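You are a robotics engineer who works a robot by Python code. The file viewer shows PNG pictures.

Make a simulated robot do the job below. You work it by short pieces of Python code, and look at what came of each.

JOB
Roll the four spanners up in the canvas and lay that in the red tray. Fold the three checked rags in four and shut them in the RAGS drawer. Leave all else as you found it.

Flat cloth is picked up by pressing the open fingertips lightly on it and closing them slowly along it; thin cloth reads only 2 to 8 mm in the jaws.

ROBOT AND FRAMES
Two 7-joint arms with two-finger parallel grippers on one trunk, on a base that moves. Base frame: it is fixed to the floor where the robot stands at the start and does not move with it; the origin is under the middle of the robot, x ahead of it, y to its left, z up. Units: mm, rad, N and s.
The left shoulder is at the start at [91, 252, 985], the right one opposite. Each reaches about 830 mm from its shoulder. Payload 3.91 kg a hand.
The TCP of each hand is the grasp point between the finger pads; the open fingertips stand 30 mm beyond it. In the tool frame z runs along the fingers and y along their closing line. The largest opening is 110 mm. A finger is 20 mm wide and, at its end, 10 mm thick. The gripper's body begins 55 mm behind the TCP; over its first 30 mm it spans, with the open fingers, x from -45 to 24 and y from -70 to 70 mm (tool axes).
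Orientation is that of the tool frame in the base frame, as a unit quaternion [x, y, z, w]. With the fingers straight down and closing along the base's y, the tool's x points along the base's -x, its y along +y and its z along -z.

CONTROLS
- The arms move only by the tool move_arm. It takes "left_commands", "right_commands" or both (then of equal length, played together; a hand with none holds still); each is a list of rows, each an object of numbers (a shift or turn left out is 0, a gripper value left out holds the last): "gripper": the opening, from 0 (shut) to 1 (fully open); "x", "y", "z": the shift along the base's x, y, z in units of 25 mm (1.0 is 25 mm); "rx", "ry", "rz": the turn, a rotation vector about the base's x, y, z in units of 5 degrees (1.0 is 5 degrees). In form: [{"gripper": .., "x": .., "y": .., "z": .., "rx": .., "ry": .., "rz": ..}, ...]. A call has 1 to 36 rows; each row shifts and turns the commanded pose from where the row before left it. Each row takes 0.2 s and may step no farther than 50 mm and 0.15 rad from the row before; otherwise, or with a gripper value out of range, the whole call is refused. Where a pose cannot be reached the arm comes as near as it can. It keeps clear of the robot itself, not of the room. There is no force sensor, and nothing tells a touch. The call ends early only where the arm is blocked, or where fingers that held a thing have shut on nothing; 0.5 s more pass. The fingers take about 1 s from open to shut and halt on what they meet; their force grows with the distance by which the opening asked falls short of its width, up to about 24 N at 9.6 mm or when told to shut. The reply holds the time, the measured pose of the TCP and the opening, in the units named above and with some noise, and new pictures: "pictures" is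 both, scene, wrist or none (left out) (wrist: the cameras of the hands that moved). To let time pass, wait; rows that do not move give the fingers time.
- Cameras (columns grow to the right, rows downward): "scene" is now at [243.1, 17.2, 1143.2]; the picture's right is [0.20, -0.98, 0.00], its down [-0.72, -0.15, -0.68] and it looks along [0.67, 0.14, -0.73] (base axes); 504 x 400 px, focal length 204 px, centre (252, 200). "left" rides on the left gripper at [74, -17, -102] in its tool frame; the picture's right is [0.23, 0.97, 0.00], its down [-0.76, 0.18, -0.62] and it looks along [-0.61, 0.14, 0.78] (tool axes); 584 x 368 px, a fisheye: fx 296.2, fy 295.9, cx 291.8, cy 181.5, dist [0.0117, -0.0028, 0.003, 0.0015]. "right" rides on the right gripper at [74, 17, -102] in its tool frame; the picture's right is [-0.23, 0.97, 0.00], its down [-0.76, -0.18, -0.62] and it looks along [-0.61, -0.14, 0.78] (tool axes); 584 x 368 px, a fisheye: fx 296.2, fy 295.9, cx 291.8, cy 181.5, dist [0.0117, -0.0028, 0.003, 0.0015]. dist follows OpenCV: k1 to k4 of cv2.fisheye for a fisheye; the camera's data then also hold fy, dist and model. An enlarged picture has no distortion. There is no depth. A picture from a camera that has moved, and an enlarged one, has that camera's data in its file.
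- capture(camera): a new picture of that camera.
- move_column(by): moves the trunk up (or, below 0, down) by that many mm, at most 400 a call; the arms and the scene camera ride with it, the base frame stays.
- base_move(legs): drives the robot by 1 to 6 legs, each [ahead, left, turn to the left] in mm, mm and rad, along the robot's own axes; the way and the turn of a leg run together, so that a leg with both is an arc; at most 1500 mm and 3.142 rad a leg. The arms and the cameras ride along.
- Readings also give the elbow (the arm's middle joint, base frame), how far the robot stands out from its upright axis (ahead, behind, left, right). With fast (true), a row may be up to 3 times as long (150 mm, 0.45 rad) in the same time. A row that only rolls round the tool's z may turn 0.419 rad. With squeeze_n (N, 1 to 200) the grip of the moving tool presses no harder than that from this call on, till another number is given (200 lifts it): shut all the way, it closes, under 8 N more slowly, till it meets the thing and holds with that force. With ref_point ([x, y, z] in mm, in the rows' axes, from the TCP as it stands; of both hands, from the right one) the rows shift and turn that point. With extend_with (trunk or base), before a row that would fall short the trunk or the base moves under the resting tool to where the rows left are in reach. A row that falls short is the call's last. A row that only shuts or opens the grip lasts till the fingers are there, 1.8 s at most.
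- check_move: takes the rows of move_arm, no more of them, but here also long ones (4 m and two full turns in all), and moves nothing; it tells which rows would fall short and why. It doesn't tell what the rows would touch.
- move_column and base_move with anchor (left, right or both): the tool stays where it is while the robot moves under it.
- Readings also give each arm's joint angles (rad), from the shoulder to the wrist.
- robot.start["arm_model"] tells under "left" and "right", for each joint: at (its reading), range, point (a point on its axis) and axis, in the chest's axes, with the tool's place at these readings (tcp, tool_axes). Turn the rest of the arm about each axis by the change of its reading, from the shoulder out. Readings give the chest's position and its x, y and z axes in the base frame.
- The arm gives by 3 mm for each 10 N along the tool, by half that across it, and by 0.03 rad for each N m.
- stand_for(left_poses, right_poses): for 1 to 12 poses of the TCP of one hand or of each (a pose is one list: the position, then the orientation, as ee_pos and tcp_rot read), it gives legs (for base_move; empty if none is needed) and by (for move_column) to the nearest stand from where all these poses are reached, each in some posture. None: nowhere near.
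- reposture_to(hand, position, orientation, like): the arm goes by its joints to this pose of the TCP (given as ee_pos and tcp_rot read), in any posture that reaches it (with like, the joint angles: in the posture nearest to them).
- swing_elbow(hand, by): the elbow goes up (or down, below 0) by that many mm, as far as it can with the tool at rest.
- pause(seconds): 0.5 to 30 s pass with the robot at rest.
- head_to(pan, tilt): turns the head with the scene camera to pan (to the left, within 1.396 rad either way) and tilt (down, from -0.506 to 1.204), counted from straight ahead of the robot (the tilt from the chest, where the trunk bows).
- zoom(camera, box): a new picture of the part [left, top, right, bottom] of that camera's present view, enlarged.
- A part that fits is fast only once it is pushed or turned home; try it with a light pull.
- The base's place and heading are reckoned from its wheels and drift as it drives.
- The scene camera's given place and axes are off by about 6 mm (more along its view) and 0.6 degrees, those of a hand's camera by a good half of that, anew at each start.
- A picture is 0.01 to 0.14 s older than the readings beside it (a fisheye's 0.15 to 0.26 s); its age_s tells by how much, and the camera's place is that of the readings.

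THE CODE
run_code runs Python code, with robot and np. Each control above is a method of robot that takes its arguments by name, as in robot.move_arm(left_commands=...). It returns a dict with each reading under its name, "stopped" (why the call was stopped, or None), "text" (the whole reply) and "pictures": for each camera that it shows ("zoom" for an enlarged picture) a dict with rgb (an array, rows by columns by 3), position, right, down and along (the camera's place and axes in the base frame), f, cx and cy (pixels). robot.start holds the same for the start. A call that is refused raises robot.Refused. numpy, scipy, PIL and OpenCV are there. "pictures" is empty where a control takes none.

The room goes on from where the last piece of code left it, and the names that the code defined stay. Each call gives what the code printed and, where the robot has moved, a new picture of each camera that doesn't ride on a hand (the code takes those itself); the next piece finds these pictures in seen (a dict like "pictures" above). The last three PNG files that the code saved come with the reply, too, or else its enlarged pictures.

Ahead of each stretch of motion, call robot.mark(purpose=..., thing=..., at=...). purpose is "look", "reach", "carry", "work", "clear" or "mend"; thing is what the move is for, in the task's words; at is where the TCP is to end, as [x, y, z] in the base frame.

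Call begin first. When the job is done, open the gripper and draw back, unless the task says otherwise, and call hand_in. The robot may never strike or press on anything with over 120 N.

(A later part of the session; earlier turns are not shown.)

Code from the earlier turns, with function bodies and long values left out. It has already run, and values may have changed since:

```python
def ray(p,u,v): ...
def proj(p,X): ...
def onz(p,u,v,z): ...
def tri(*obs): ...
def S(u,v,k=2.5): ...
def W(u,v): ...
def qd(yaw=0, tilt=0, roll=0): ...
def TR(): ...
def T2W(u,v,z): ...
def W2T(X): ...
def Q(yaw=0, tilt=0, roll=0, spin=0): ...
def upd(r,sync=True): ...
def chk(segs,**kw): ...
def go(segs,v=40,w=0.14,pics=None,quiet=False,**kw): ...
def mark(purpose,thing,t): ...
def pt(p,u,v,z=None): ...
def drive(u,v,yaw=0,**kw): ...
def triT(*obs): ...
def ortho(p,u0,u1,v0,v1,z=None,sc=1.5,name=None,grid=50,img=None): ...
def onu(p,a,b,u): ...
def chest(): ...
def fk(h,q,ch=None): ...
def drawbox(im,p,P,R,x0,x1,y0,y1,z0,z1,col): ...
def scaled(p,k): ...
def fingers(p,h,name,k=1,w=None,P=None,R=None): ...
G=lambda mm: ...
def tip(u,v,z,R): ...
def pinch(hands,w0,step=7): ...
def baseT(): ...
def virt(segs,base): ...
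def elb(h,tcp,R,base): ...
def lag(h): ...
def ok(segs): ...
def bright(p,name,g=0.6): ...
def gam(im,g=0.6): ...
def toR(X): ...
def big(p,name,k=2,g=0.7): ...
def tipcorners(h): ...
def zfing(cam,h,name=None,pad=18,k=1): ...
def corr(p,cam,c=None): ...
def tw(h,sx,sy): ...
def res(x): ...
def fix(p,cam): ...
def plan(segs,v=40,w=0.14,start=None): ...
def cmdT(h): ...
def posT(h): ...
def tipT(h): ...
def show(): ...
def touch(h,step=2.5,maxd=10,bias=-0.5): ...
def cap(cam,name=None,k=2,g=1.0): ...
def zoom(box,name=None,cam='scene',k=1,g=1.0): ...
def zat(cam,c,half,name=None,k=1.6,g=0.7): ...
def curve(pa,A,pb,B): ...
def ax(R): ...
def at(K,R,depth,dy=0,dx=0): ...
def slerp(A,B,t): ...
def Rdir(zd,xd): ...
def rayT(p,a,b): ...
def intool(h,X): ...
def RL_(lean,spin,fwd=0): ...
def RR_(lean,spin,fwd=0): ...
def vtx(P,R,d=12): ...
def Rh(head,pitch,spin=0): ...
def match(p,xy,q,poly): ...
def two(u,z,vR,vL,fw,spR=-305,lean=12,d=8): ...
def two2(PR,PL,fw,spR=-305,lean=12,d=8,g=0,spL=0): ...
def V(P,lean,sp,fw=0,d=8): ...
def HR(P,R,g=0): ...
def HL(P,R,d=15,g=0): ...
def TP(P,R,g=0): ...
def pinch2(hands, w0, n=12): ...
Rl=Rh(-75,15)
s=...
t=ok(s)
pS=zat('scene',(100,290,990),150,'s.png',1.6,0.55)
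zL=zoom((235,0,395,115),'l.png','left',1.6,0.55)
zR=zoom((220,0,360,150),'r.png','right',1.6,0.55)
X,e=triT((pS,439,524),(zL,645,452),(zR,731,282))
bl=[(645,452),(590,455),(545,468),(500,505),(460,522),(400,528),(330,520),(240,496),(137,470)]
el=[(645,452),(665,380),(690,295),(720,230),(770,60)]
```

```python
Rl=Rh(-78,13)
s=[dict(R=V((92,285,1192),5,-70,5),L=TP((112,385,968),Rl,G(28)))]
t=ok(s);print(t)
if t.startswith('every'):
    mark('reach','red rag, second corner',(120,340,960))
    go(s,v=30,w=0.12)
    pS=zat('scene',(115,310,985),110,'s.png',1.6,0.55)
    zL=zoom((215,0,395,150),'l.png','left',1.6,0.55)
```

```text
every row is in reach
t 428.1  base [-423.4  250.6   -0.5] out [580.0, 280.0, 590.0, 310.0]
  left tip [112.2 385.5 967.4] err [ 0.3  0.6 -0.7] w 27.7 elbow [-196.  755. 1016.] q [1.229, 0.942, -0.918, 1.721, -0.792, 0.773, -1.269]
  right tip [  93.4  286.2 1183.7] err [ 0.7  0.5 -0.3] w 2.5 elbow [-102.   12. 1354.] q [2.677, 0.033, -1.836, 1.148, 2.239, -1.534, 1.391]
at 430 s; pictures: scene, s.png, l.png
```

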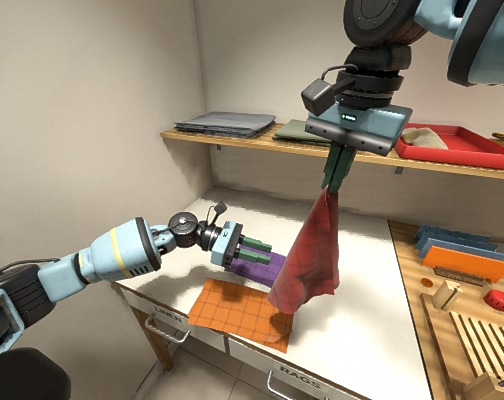

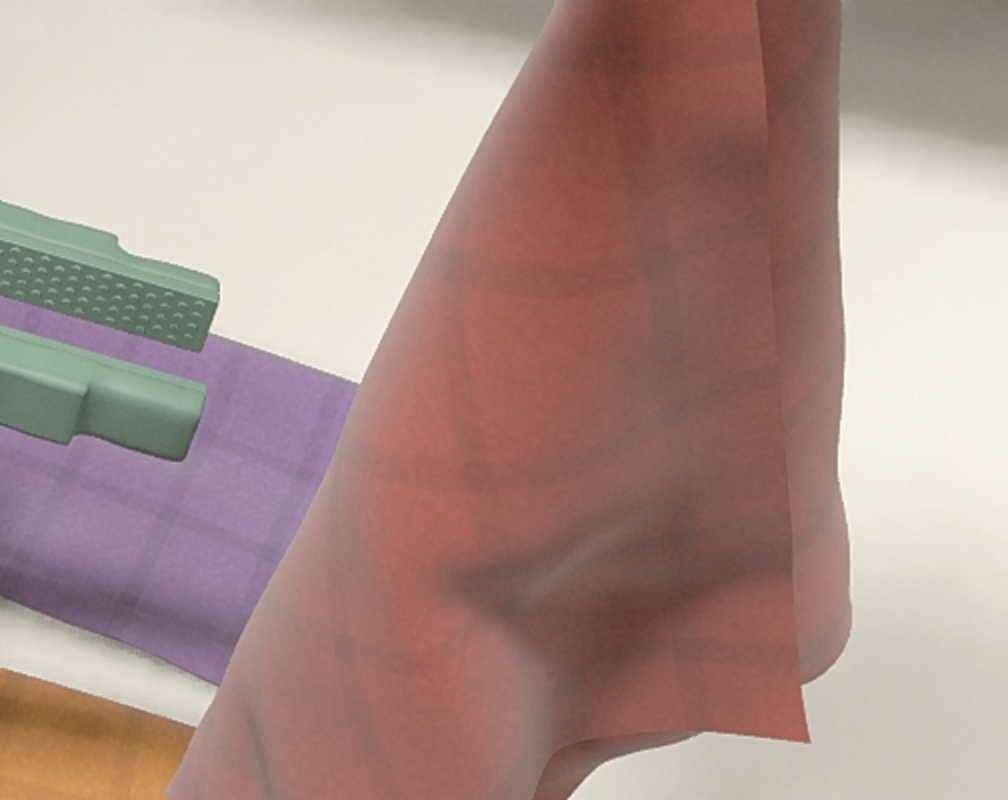

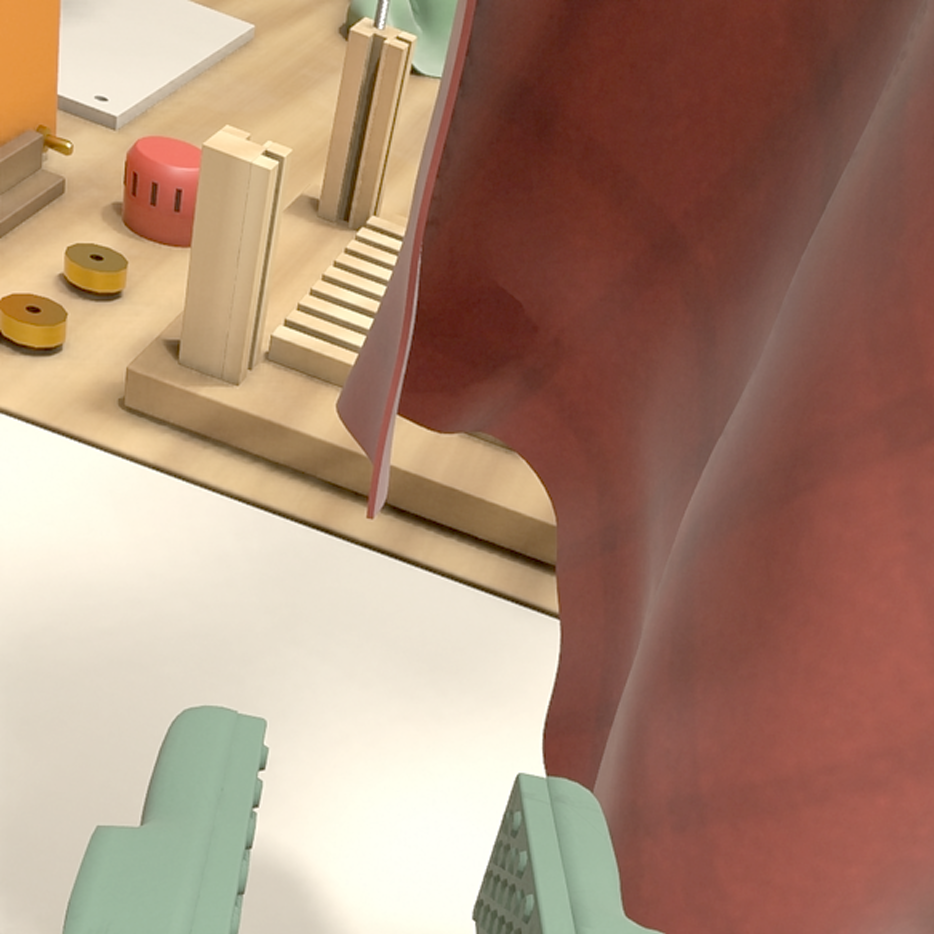

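```python
zL=zoom((215,0,395,150),'l.png','left',1.6,0.55)
zR=zoom((220,0,400,170),'r.png','right',1.6,0.55)
print(pt(zL,372,517,957))
```

```text
[133.5 305.7 957. ]
at 431 s; pictures: l.png, r.png
```

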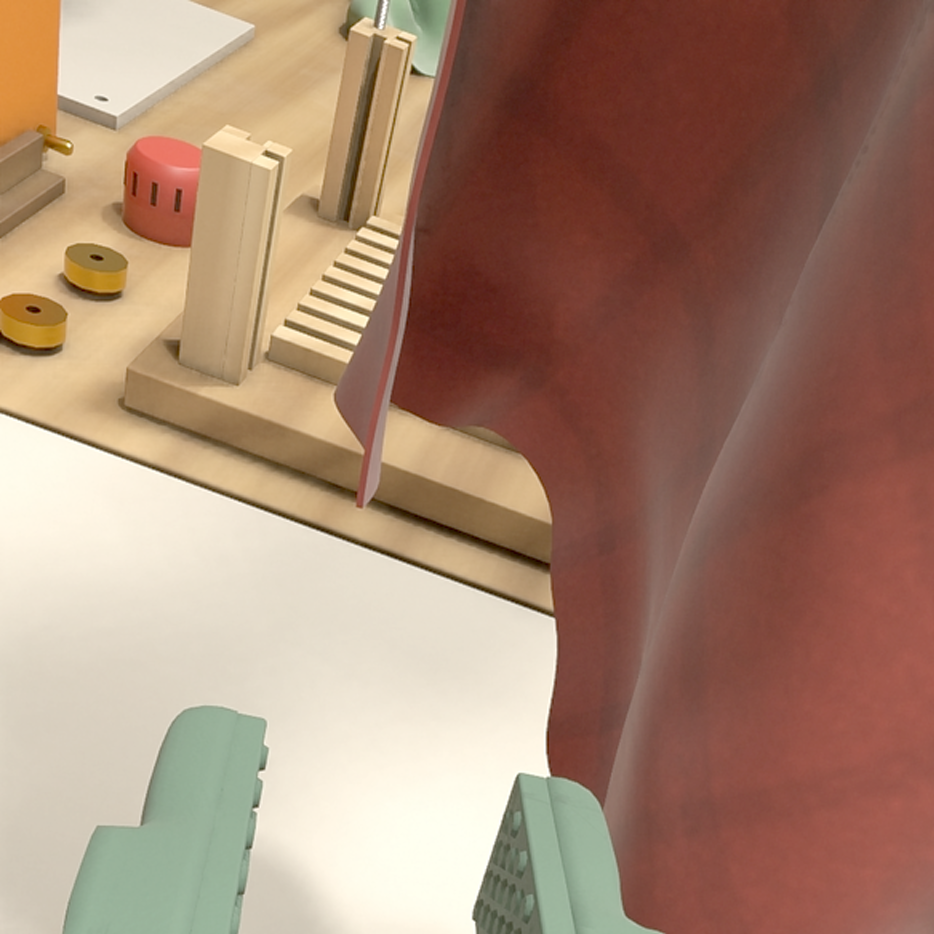

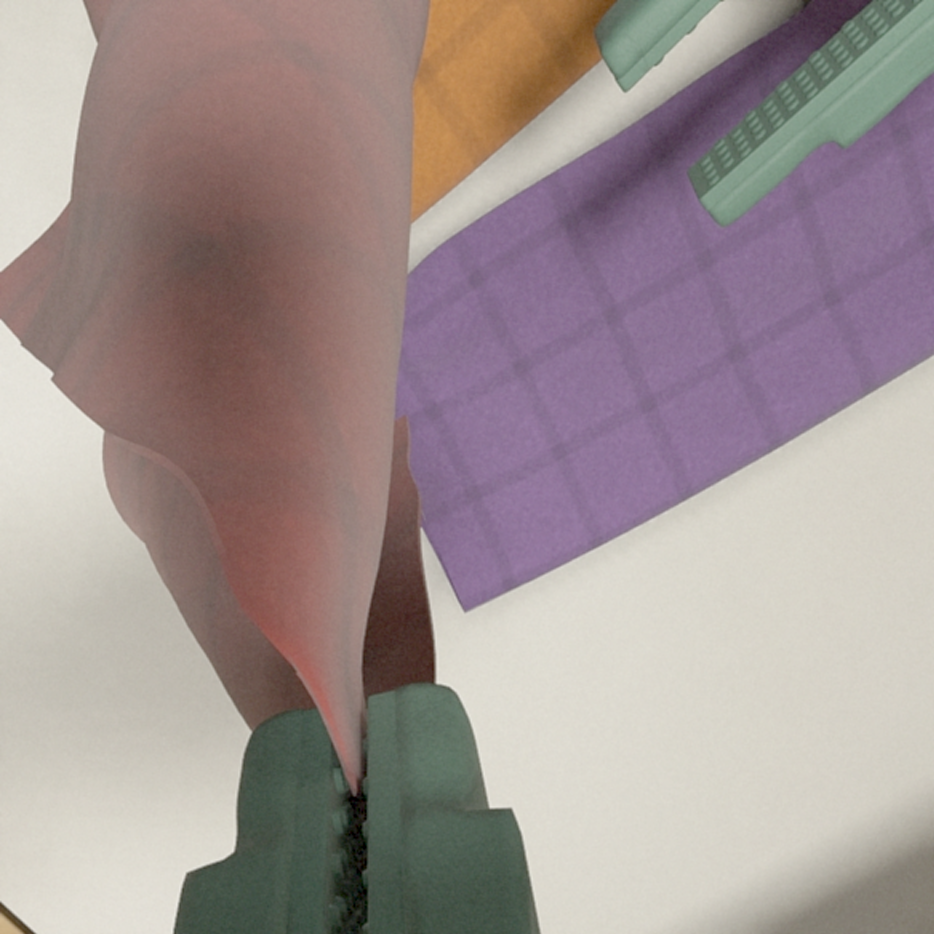

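```python
X,e=triT((zL,360,506),(zR,407,416));print(X,e,intool('left',X))
Rg=Rh(-80,12)
s=[dict(L=(at(X,Rg,-25,0,2),Rg,G(28)),v=25),dict(L=(at(X,Rg,16,0,2),Rg,G(28)),v=14)]
t=ok(s);print(t)
if t.startswith('every') and max(e)<3 and abs(X[2]-957)<10:
    mark('reach','red rag, second corner',s[-1]['L'][0])
    go(s+[dict(L=(None,None,0))])
    zL=zoom((215,30,385,180),'l.png','left',1.6,0.6)
```

```text
[138.1 302.2 956.7] [1.7, 1.7] [ 8.9 -8.2 87.1]
every row is in reach
t 432.8  base [-423.4  250.6   -0.5] out [610.0, 280.0, 520.0, 320.0]
  left tip [141.  286.5 954.6] err [ 0.1  0.2 -0.8] w 0.0 elbow [-140.  689.  993.] q [1.326, 0.682, -1.025, 1.587, -0.929, 0.7, -1.196]
  right tip [  93.7  285.8 1184.1] err [0.9 0.1 0.1] w 2.5 elbow [-102.   12. 1354.] q [2.677, 0.033, -1.836, 1.148, 2.239, -1.534, 1.388]
at 433 s; pictures: scene, l.png
```

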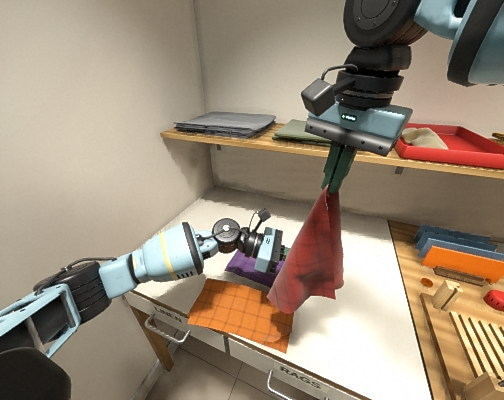

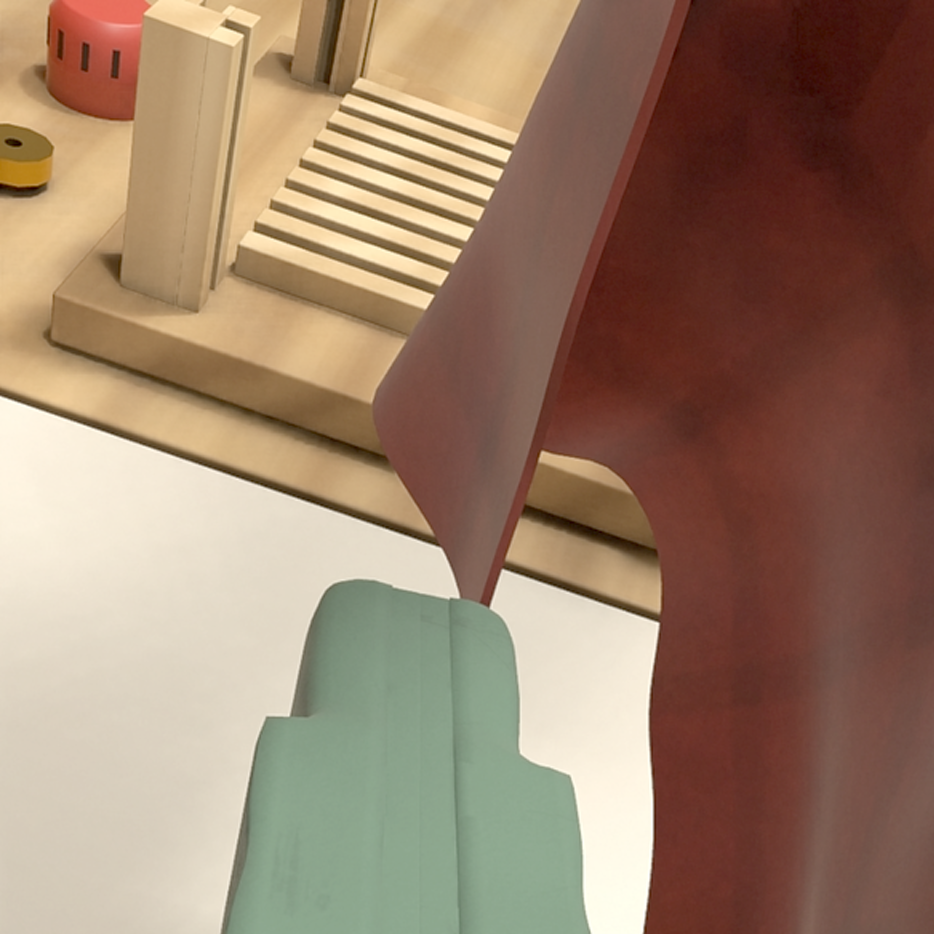

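```python
zL=zoom((215,30,385,180),'l.png','left',1.6,0.6)
zR=zoom((220,0,400,170),'r.png','right',1.6,0.55)
pS=zat('scene',(115,310,985),110,'s.png',1.6,0.55)
```

```text
at 434 s; pictures: l.png, r.png, s.png
```

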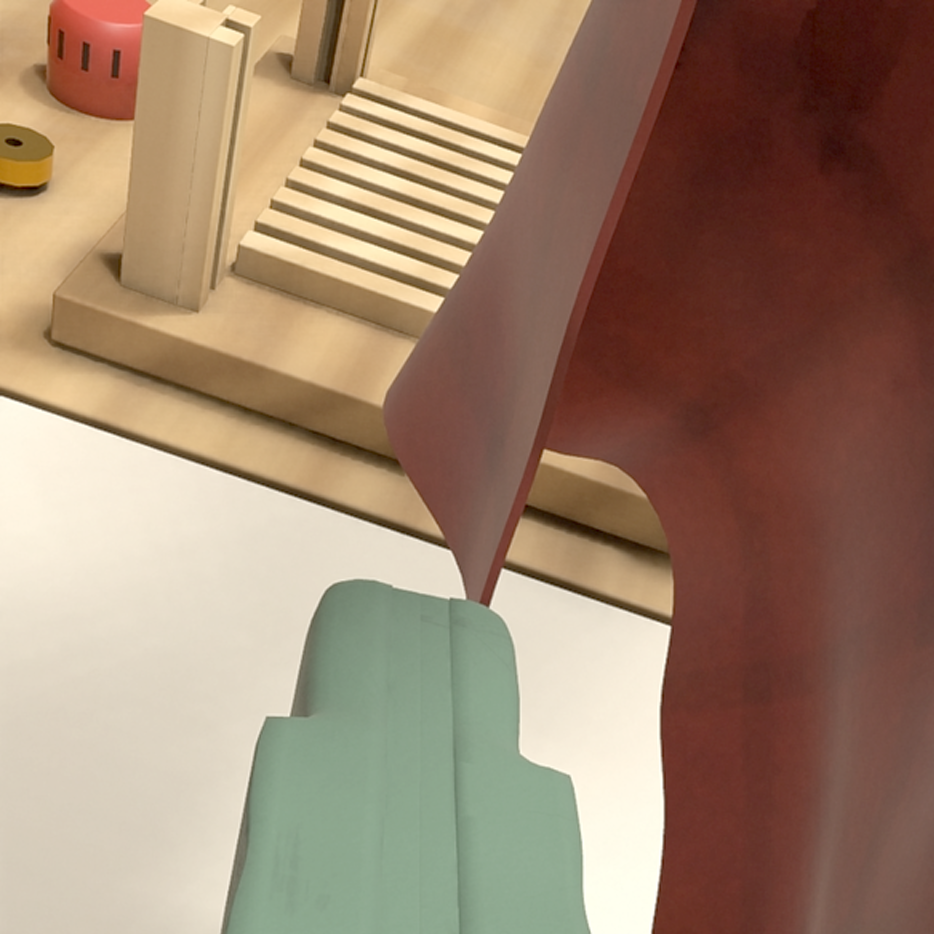

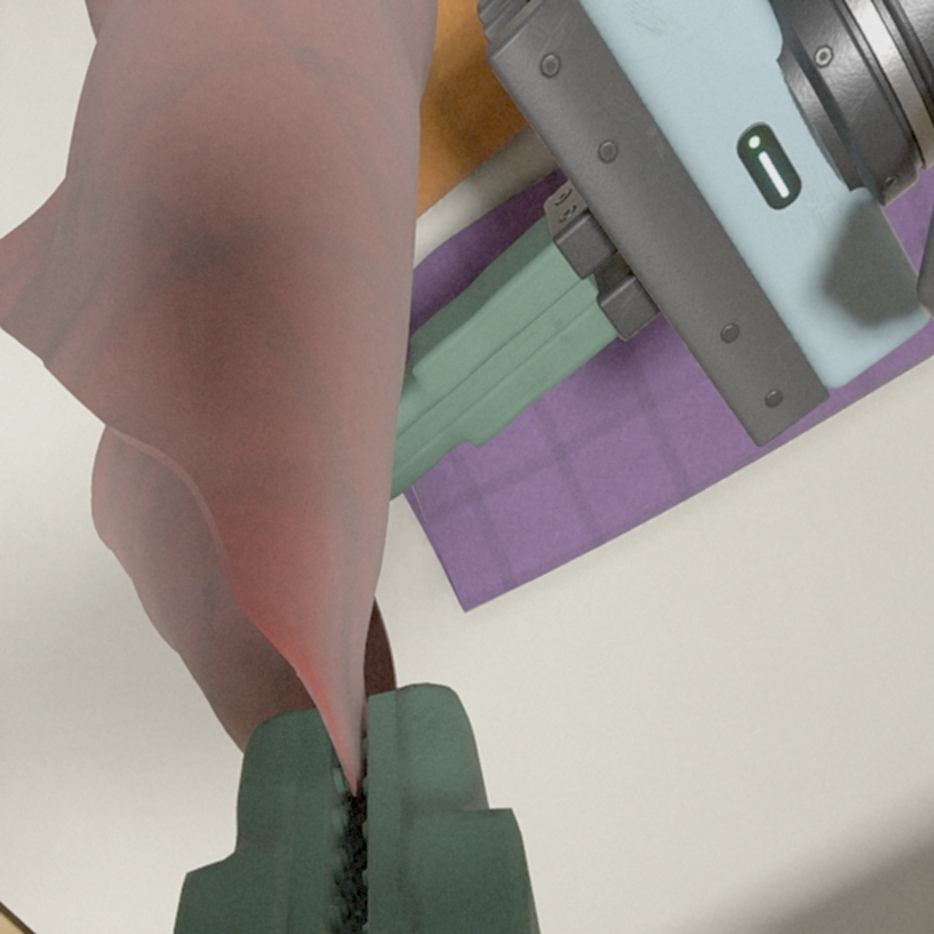

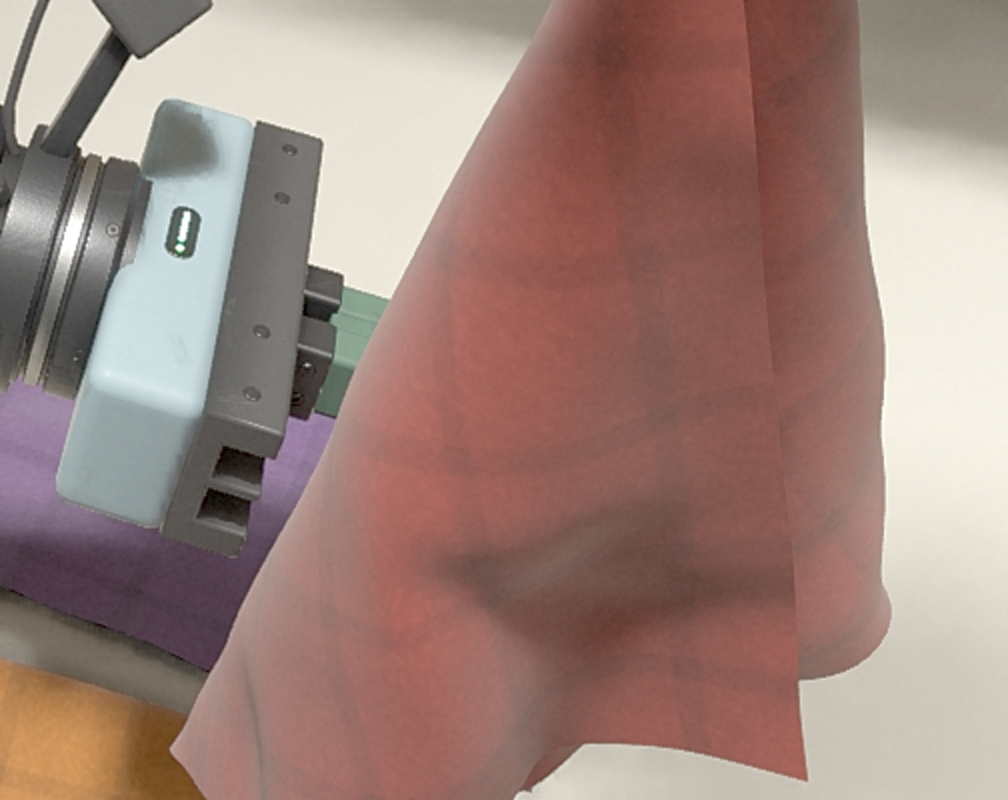

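```python
mark('mend','red rag, second corner',at(X+[-5,0,0],Rg,-20,0,2))
go([dict(L=(at(X+[-5,0,0],Rg,-20,0,2),Rg,G(38)))],v=10)
import time; time.sleep(2.4)
zL0=zoom((215,30,385,180),'l0.png','left',1.6,0.6)
time.sleep(0.5)
zL=zoom((215,30,385,180),'l.png','left',1.6,0.6)
zR=zoom((220,0,400,170),'r.png','right',1.6,0.55)
```

```text
t 434.8  base [-423.4  250.6   -0.5] out [600.0, 280.0, 540.0, 320.0]
  left tip [130.5 321.9 962.4] err [ 0.9  0.8 -0.5] w 37.9 elbow [-158.  713.  998.] q [1.293, 0.77, -0.974, 1.639, -0.887, 0.747, -1.216]
  right tip [  93.7  285.8 1184.1] err [0.9 0.1 0.1] w 2.5 elbow [-102.   12. 1354.] q [2.677, 0.033, -1.836, 1.148, 2.239, -1.536, 1.388]
at 436 s; pictures: scene, l0.png, l.png, r.png
```

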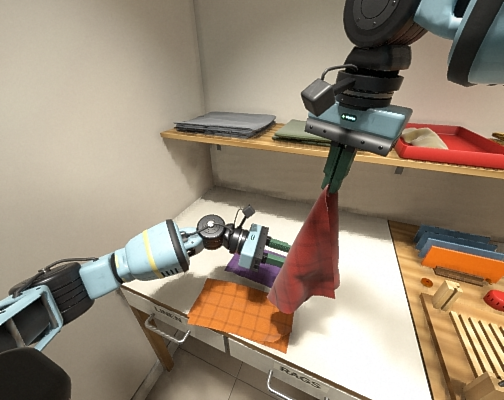

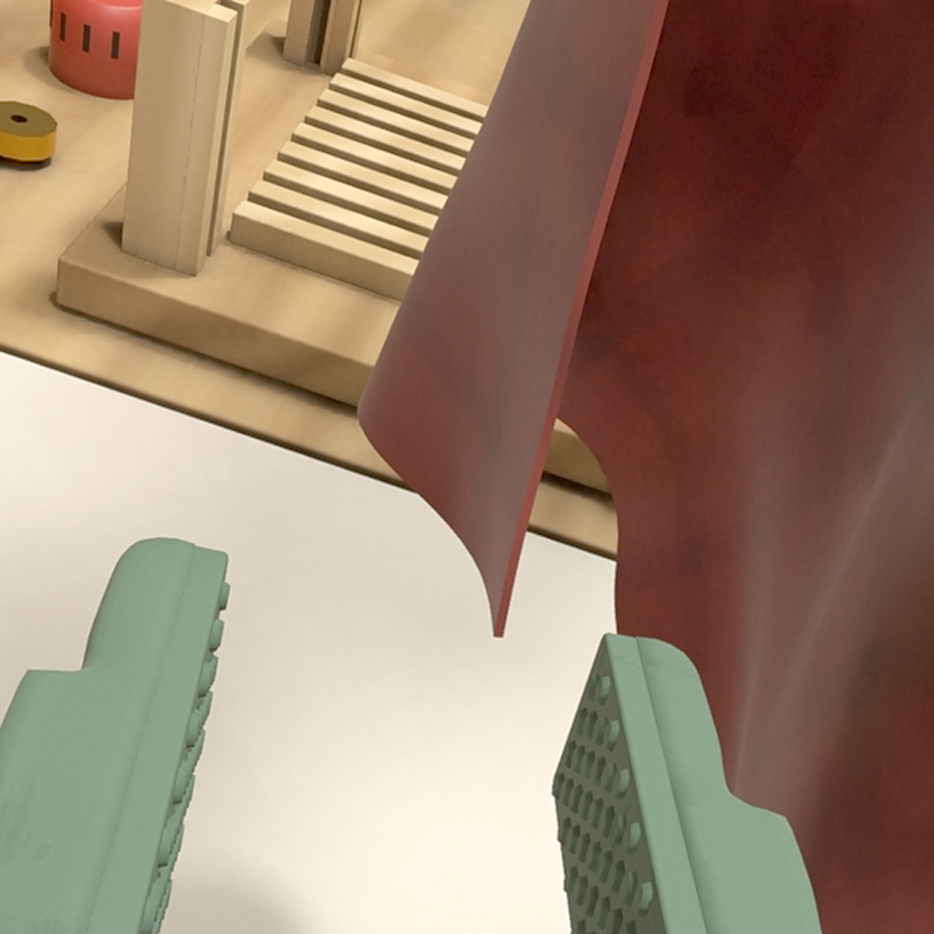

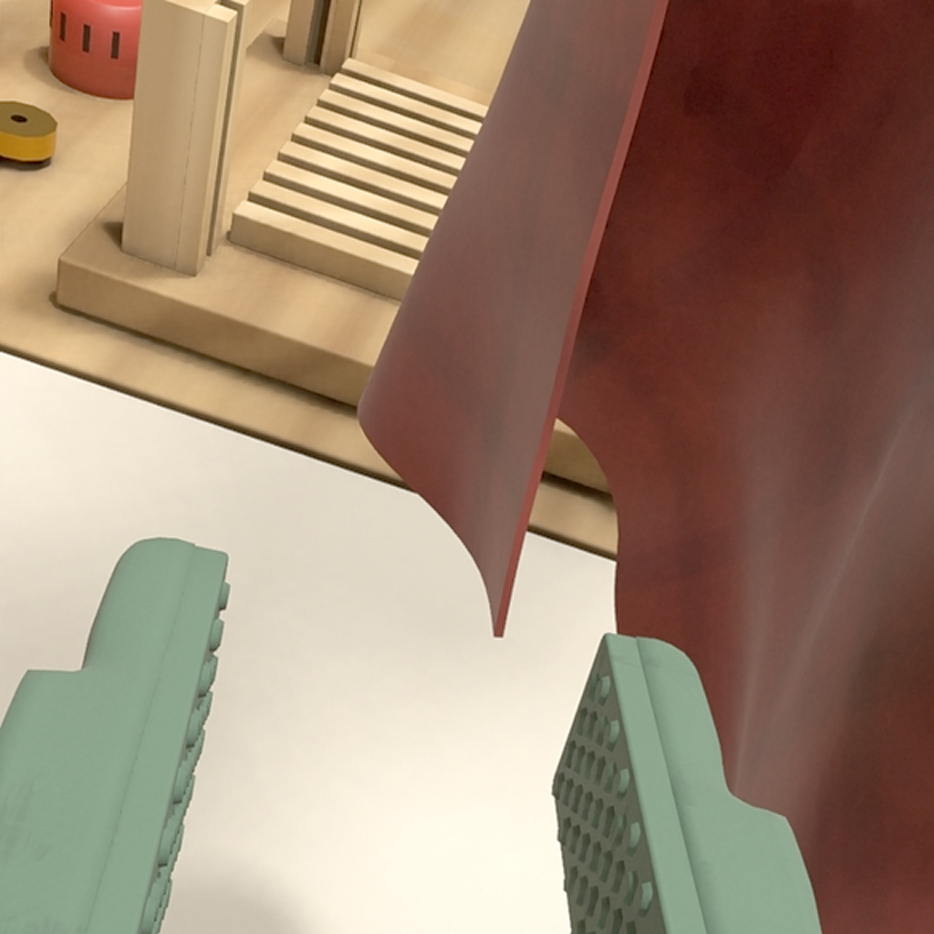

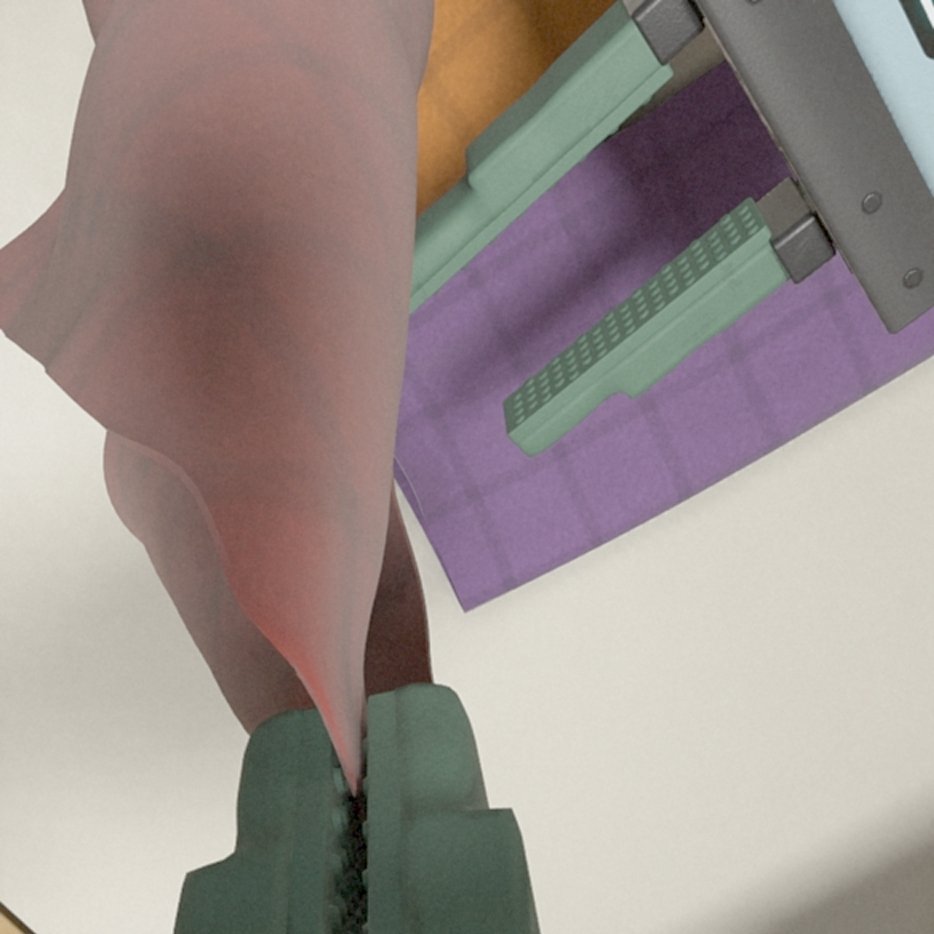

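```python
X=pt(zL,499,636,956);print(X,intool('left',X),pt(zL,499,636,952))
s=[dict(L=(at(X+[2,0,0],Rg,-12,0,2),Rg,G(38)),v=12),dict(L=(at(X+[2,0,0],Rg,17,0,2),Rg,G(38)),v=14)]
mark('reach','red rag, second corner',s[-1]['L'][0])
go(s+[dict(L=(None,None,0))])
zL=zoom((215,30,385,180),'l.png','left',1.6,0.6)
```

```text
[121.6 303.4 956. ] [-2.9 11.9 17.6] [121.4 298.3 952. ]
t 438.0  base [-423.4  250.6   -0.5] out [590.0, 280.0, 530.0, 310.0]
  left tip [126.3 286.8 954.1] err [-0.1  0.2 -0.4] w 1.8 elbow [-147.  697.  991.] q [1.304, 0.71, -1.023, 1.648, -0.949, 0.677, -1.173]
  right tip [  93.6  285.9 1184.1] err [0.9 0.2 0.1] w 2.5 elbow [-102.   12. 1354.] q [2.677, 0.033, -1.836, 1.148, 2.239, -1.534, 1.388]
at 438 s; pictures: scene, l.png
```

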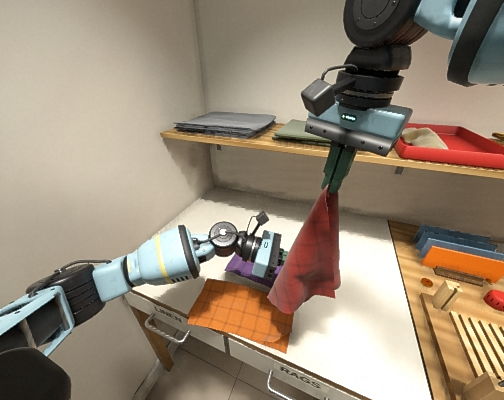

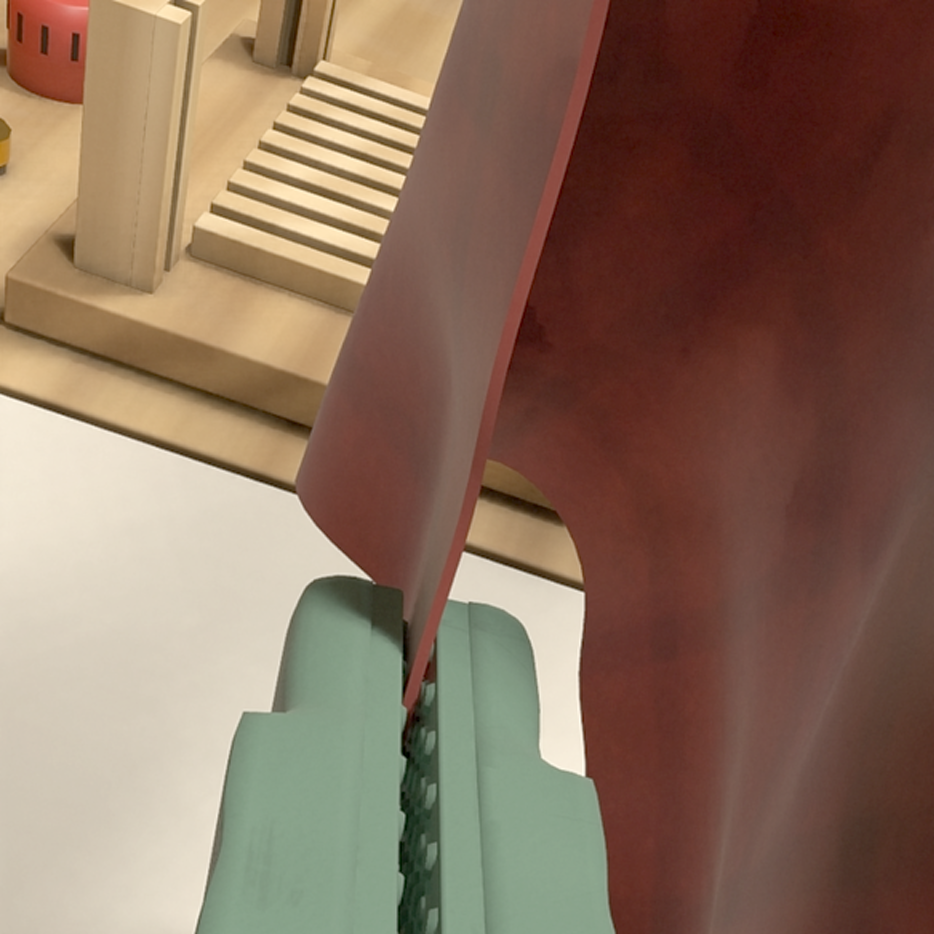

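```python
print(tipT('right'))
s=[dict(L=HL((120,370,985),Rh(-84,25)),R=TP((95,255,1170),RR_(10,-75,5))),
   dict(L=HL((112,410,1075),Rh(-88,50)),R=TP((98,205,1130),RR_(20,-80,5))),
   dict(L=HL((105,385,1160),RL_(20,0,5)),R=TP((100,190,1060),RR_(35,-80,3))),
   dict(L=HL((100,340,1200),RL_(10,0,5)),R=TP((100,225,1005),RR_(48,-75,0)))]
s2=[dict(R=(None,None,G(30)),n=1),dict(R=TP((100,180,1010),RR_(55,-55,0),G(34)),v=22),dict(R=TP((100,170,960),RR_(72,0,0),G(34)),v=22)]
t=ok(s+s2);print(t)
if t.startswith('every'):
    mark('work','red rag: hang it from a true corner',s[-1]['L'][0])
    go(s,v=30)
    mark('reach','red rag, true tip of the first corner',(100,250,950))
    go(s2,v=22)
    time.sleep(2.4)
    pS=zat('scene',(100,310,1030),210,'s.png',1.6,0.55)
    pL=cap('left','l.png',2,0.6)
    pR=cap('right','r.png',2,0.6)
```

```text
[  93.6422823   285.8777851  1184.13063865]
every row is in reach
t 442.1  base [-423.4  250.6   -0.5] out [580.0, 280.0, 440.0, 500.0]
  left tip [ 102.6  337.6 1184.7] err [ 1.3  0.1 -0.5] w 1.8 elbow [ -68.  608. 1268.] q [2.349, 0.424, -1.321, 1.414, -1.299, 1.799, -0.475]
  right tip [ 100.8  225.3 1005.2] err [0.9 0.3 0.1] w 2.5 elbow [ -90. -184. 1179.] q [2.11, 0.653, -1.731, 1.682, 2.231, -0.803, 1.0]
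t 445.3  base [-423.4  250.6   -0.5] out [580.0, 280.0, 440.0, 550.0]
  left tip [ 102.5  337.6 1185.7] err [1.1 0.1 0.4] w 1.8 elbow [ -71.  609. 1271.] q [2.367, 0.426, -1.342, 1.412, -1.283, 1.789, -0.478]
  right tip [101.4 170.4 960.8] err [1.5 0.4 0.8] w 33.5 elbow [-142. -231. 1062.] q [1.602, 0.829, -1.37, 1.613, 2.519, -0.826, 1.744]
at 448 s; pictures: scene, s.png, l.png, r.png
```

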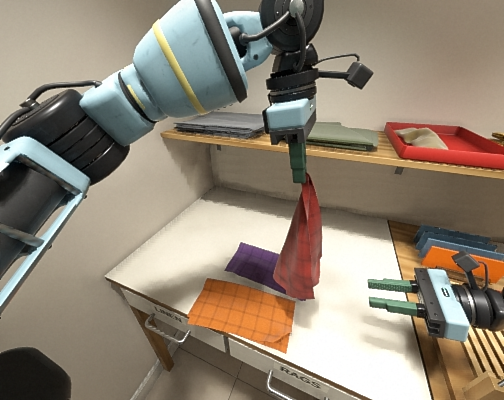

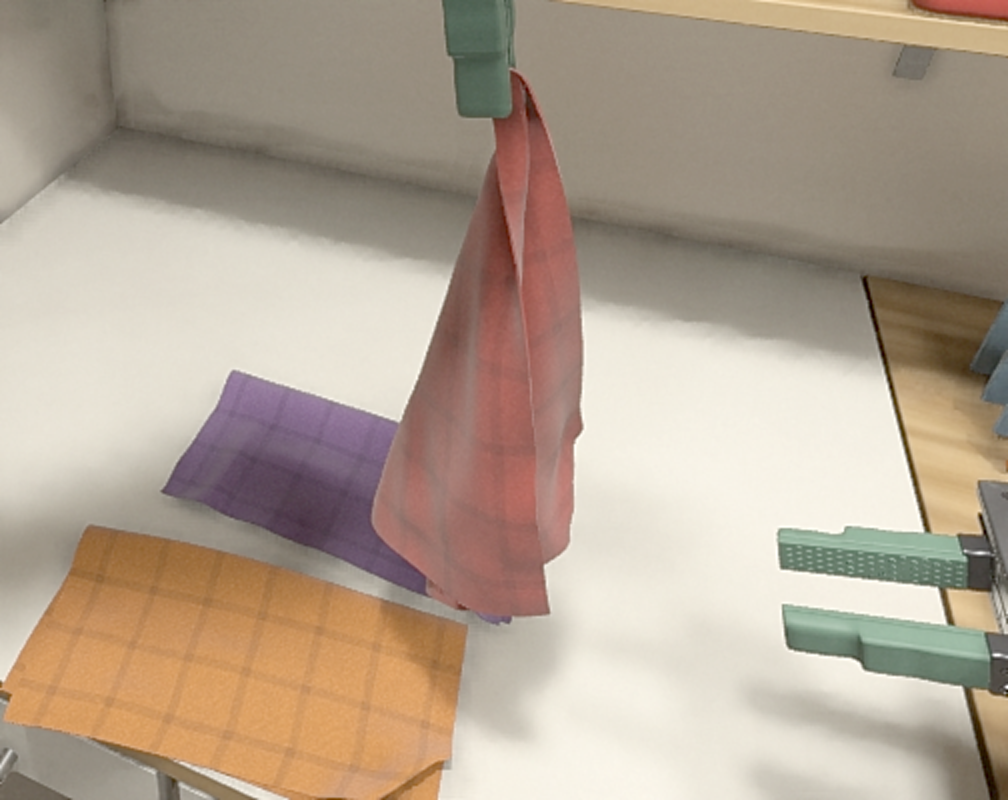

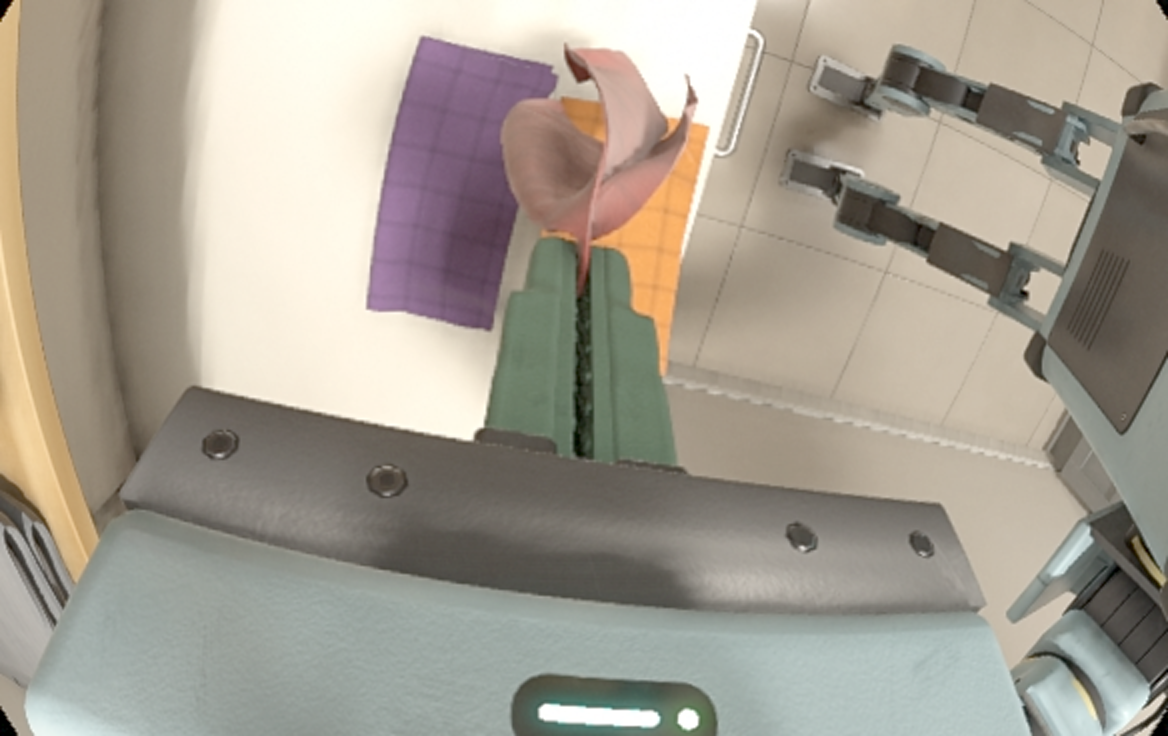

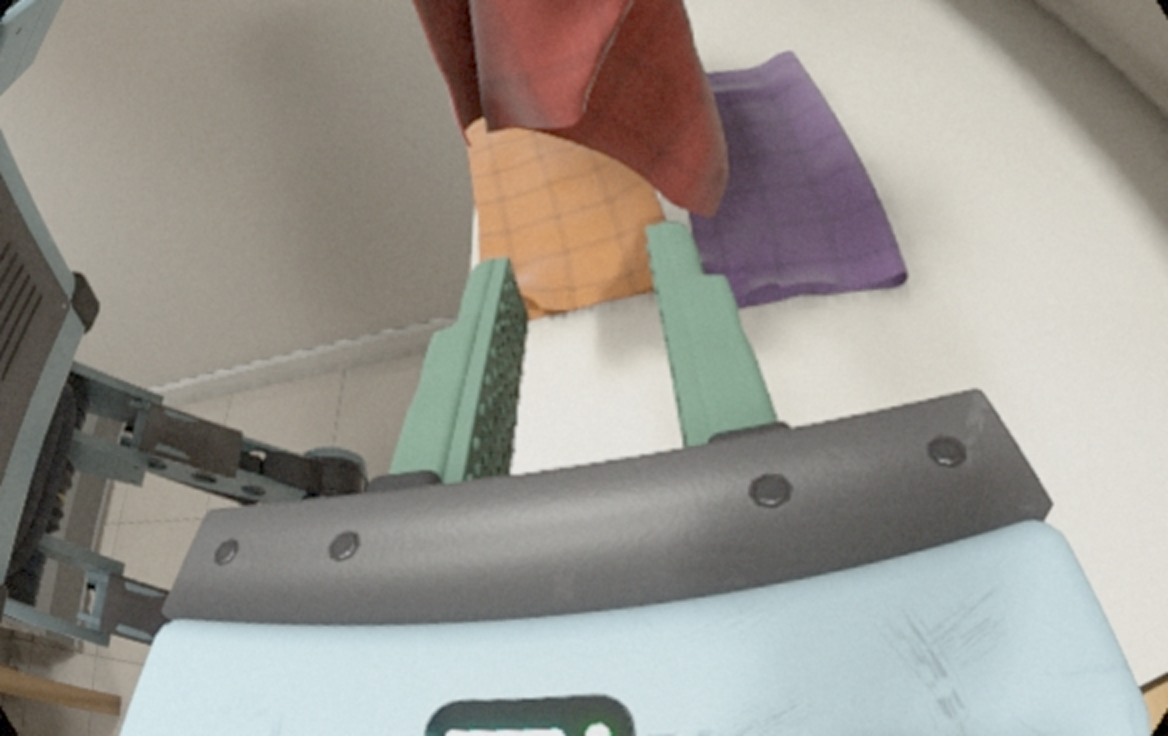

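```python
zS=zat('scene',(95,295,965),85,'s.png',1.6,0.55)
zL=zoom((245,5,365,125),'l.png','left',1.6,0.6)
zR=zoom((205,0,375,120),'r.png','right',1.6,0.5)
```

```text
at 448 s; pictures: s.png, l.png, r.png
```

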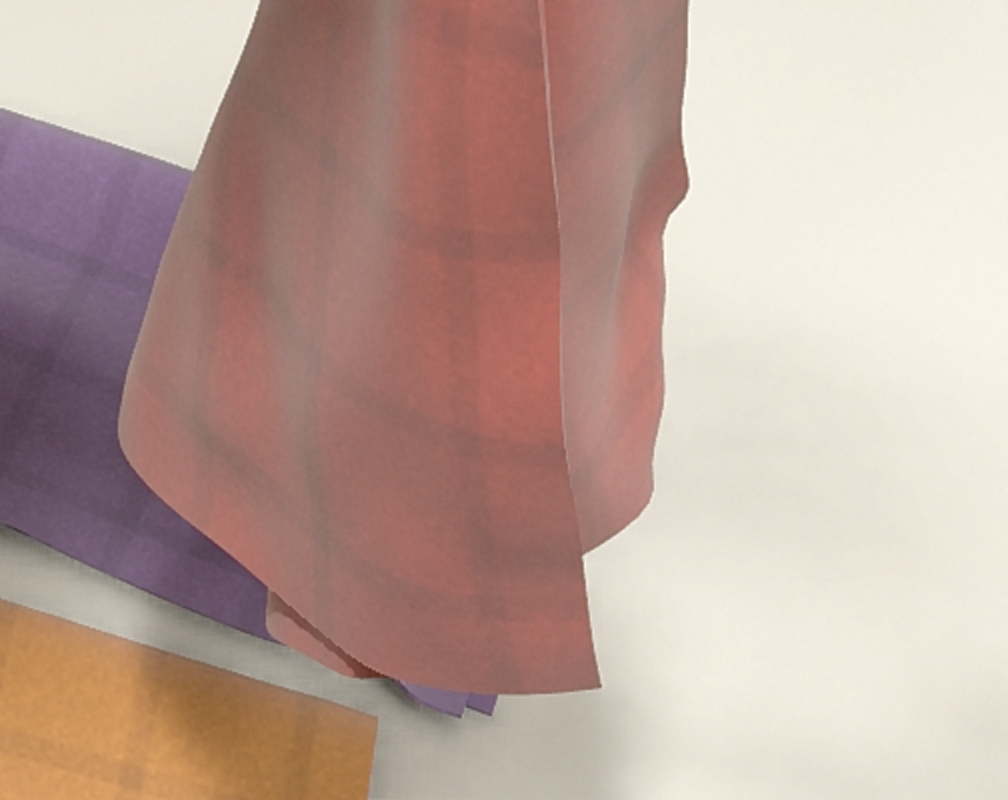

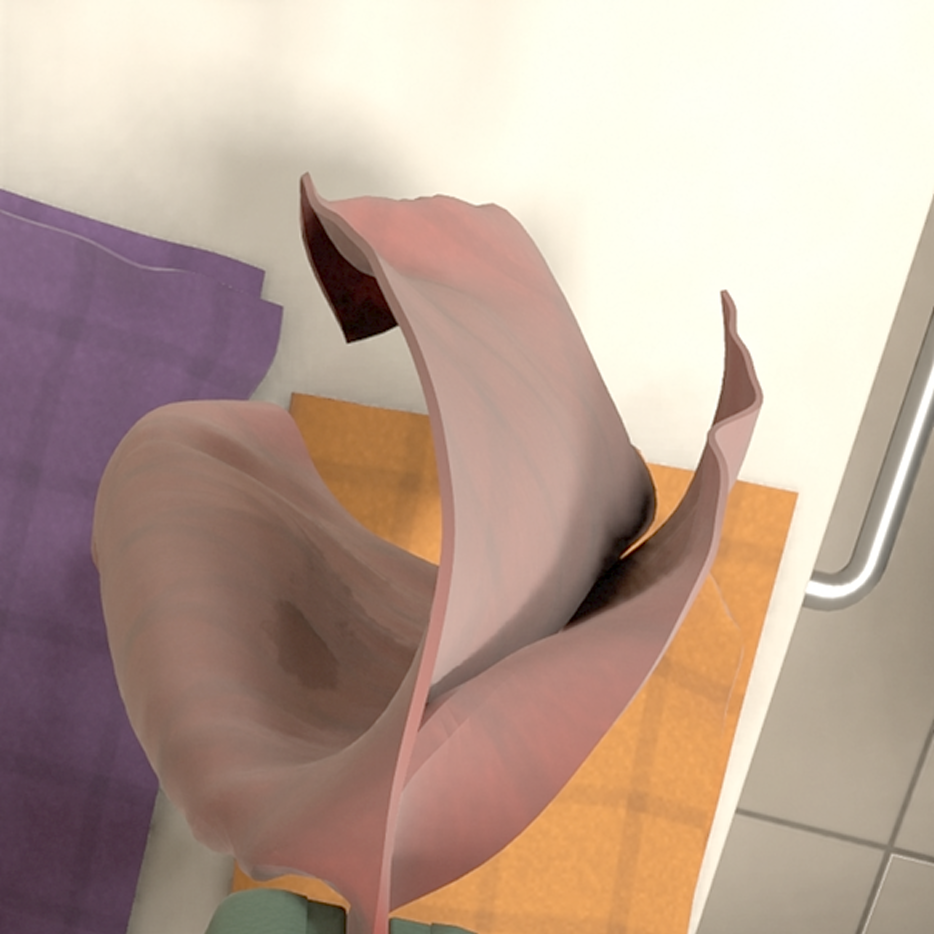

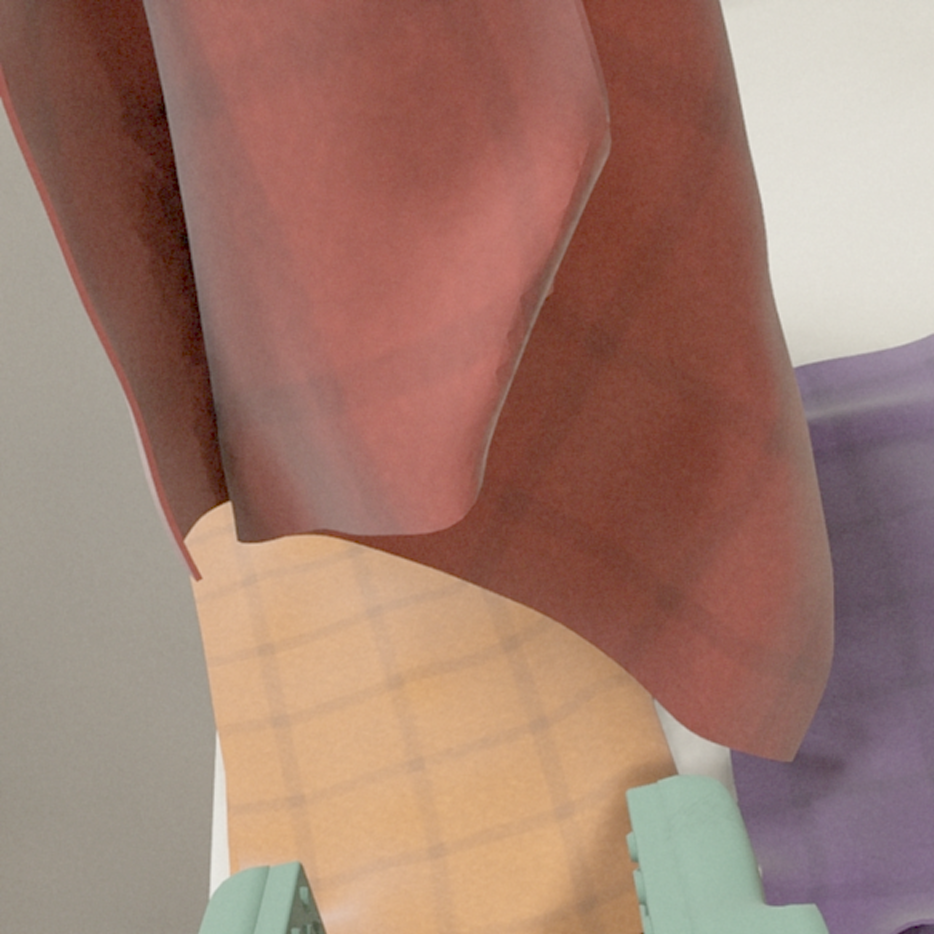

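```python
Y,e=triT((zS,600,687),(zR,199,579),(zL,724,291));print(Y,e)
print(triT((zS,600,687),(zR,199,579)))
bl=[(199,579),(183,542),(205,515),(232,500)]
for xy in [(550,692),(500,694),(450,690)]: print(xy,match(zS,xy,zR,bl))
el=[(199,579),(165,500),(130,390),(70,260),(0,70)]
for xy in [(590,620),(582,550),(566,450)]: print(xy,match(zS,xy,zR,el))
```

```text
[ 59.1 270.1 942.2] [0.9, 1.6, 2.1]
(array([ 57.8, 269.7, 943. ]), [0.1, 0.1])
(550, 692) (np.float64(0.0), array([ 55.5, 277.7, 939.7]), array([195., 570.]))
(500, 694) (np.float64(0.0), array([ 53. , 286. , 937.5]), array([189., 555.]))
(450, 690) (np.float64(0.0), array([ 51.7, 294.6, 935.6]), array([187., 537.]))
(590, 620) (np.float64(0.0), array([ 57.4, 274. , 960.6]), array([154., 467.]))
(582, 550) (np.float64(0.1), array([ 57.2, 278.1, 978.5]), array([106., 338.]))
(566, 450) (np.float64(0.1), array([  56.5,  284.2, 1002.8]), array([ 24., 136.]))
at 448 s; pictures: none, as the robot has not moved
```

```python
Y=np.array([58,270,943.]);Rg=Rh(88,14)
s=[dict(R=(at(Y,Rg,-22,0,2),Rg,G(34)),v=22),dict(R=(at(Y,Rg,16,0,2),Rg,G(34)),v=14)]
t=ok(s);print(t)
if t.startswith('every'):
    mark('reach','red rag, second true corner',s[-1]['R'][0])
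    go(s[:1])
    zS=zat('scene',Y,60,'s.png',1.6,0.55)
    zR=zoom((200,30,370,180),'r.png','right',1.6,0.5)
```

```text
every row is in reach
t 449.6  base [-423.4  250.6   -0.5] out [570.0, 280.0, 440.0, 530.0]
  left tip [ 102.4  337.4 1185.5] err [ 1.1 -0.1  0.2] w 1.8 elbow [ -69.  609. 1271.] q [2.367, 0.426, -1.342, 1.412, -1.283, 1.789, -0.478]
  right tip [ 57.2 249.8 950.7] err [-0.   0.7  0.5] w 33.5 elbow [-135. -213. 1038.] q [1.532, 0.757, -1.408, 1.801, 2.428, -0.529, 1.822]
at 450 s; pictures: scene, s.png, r.png
```

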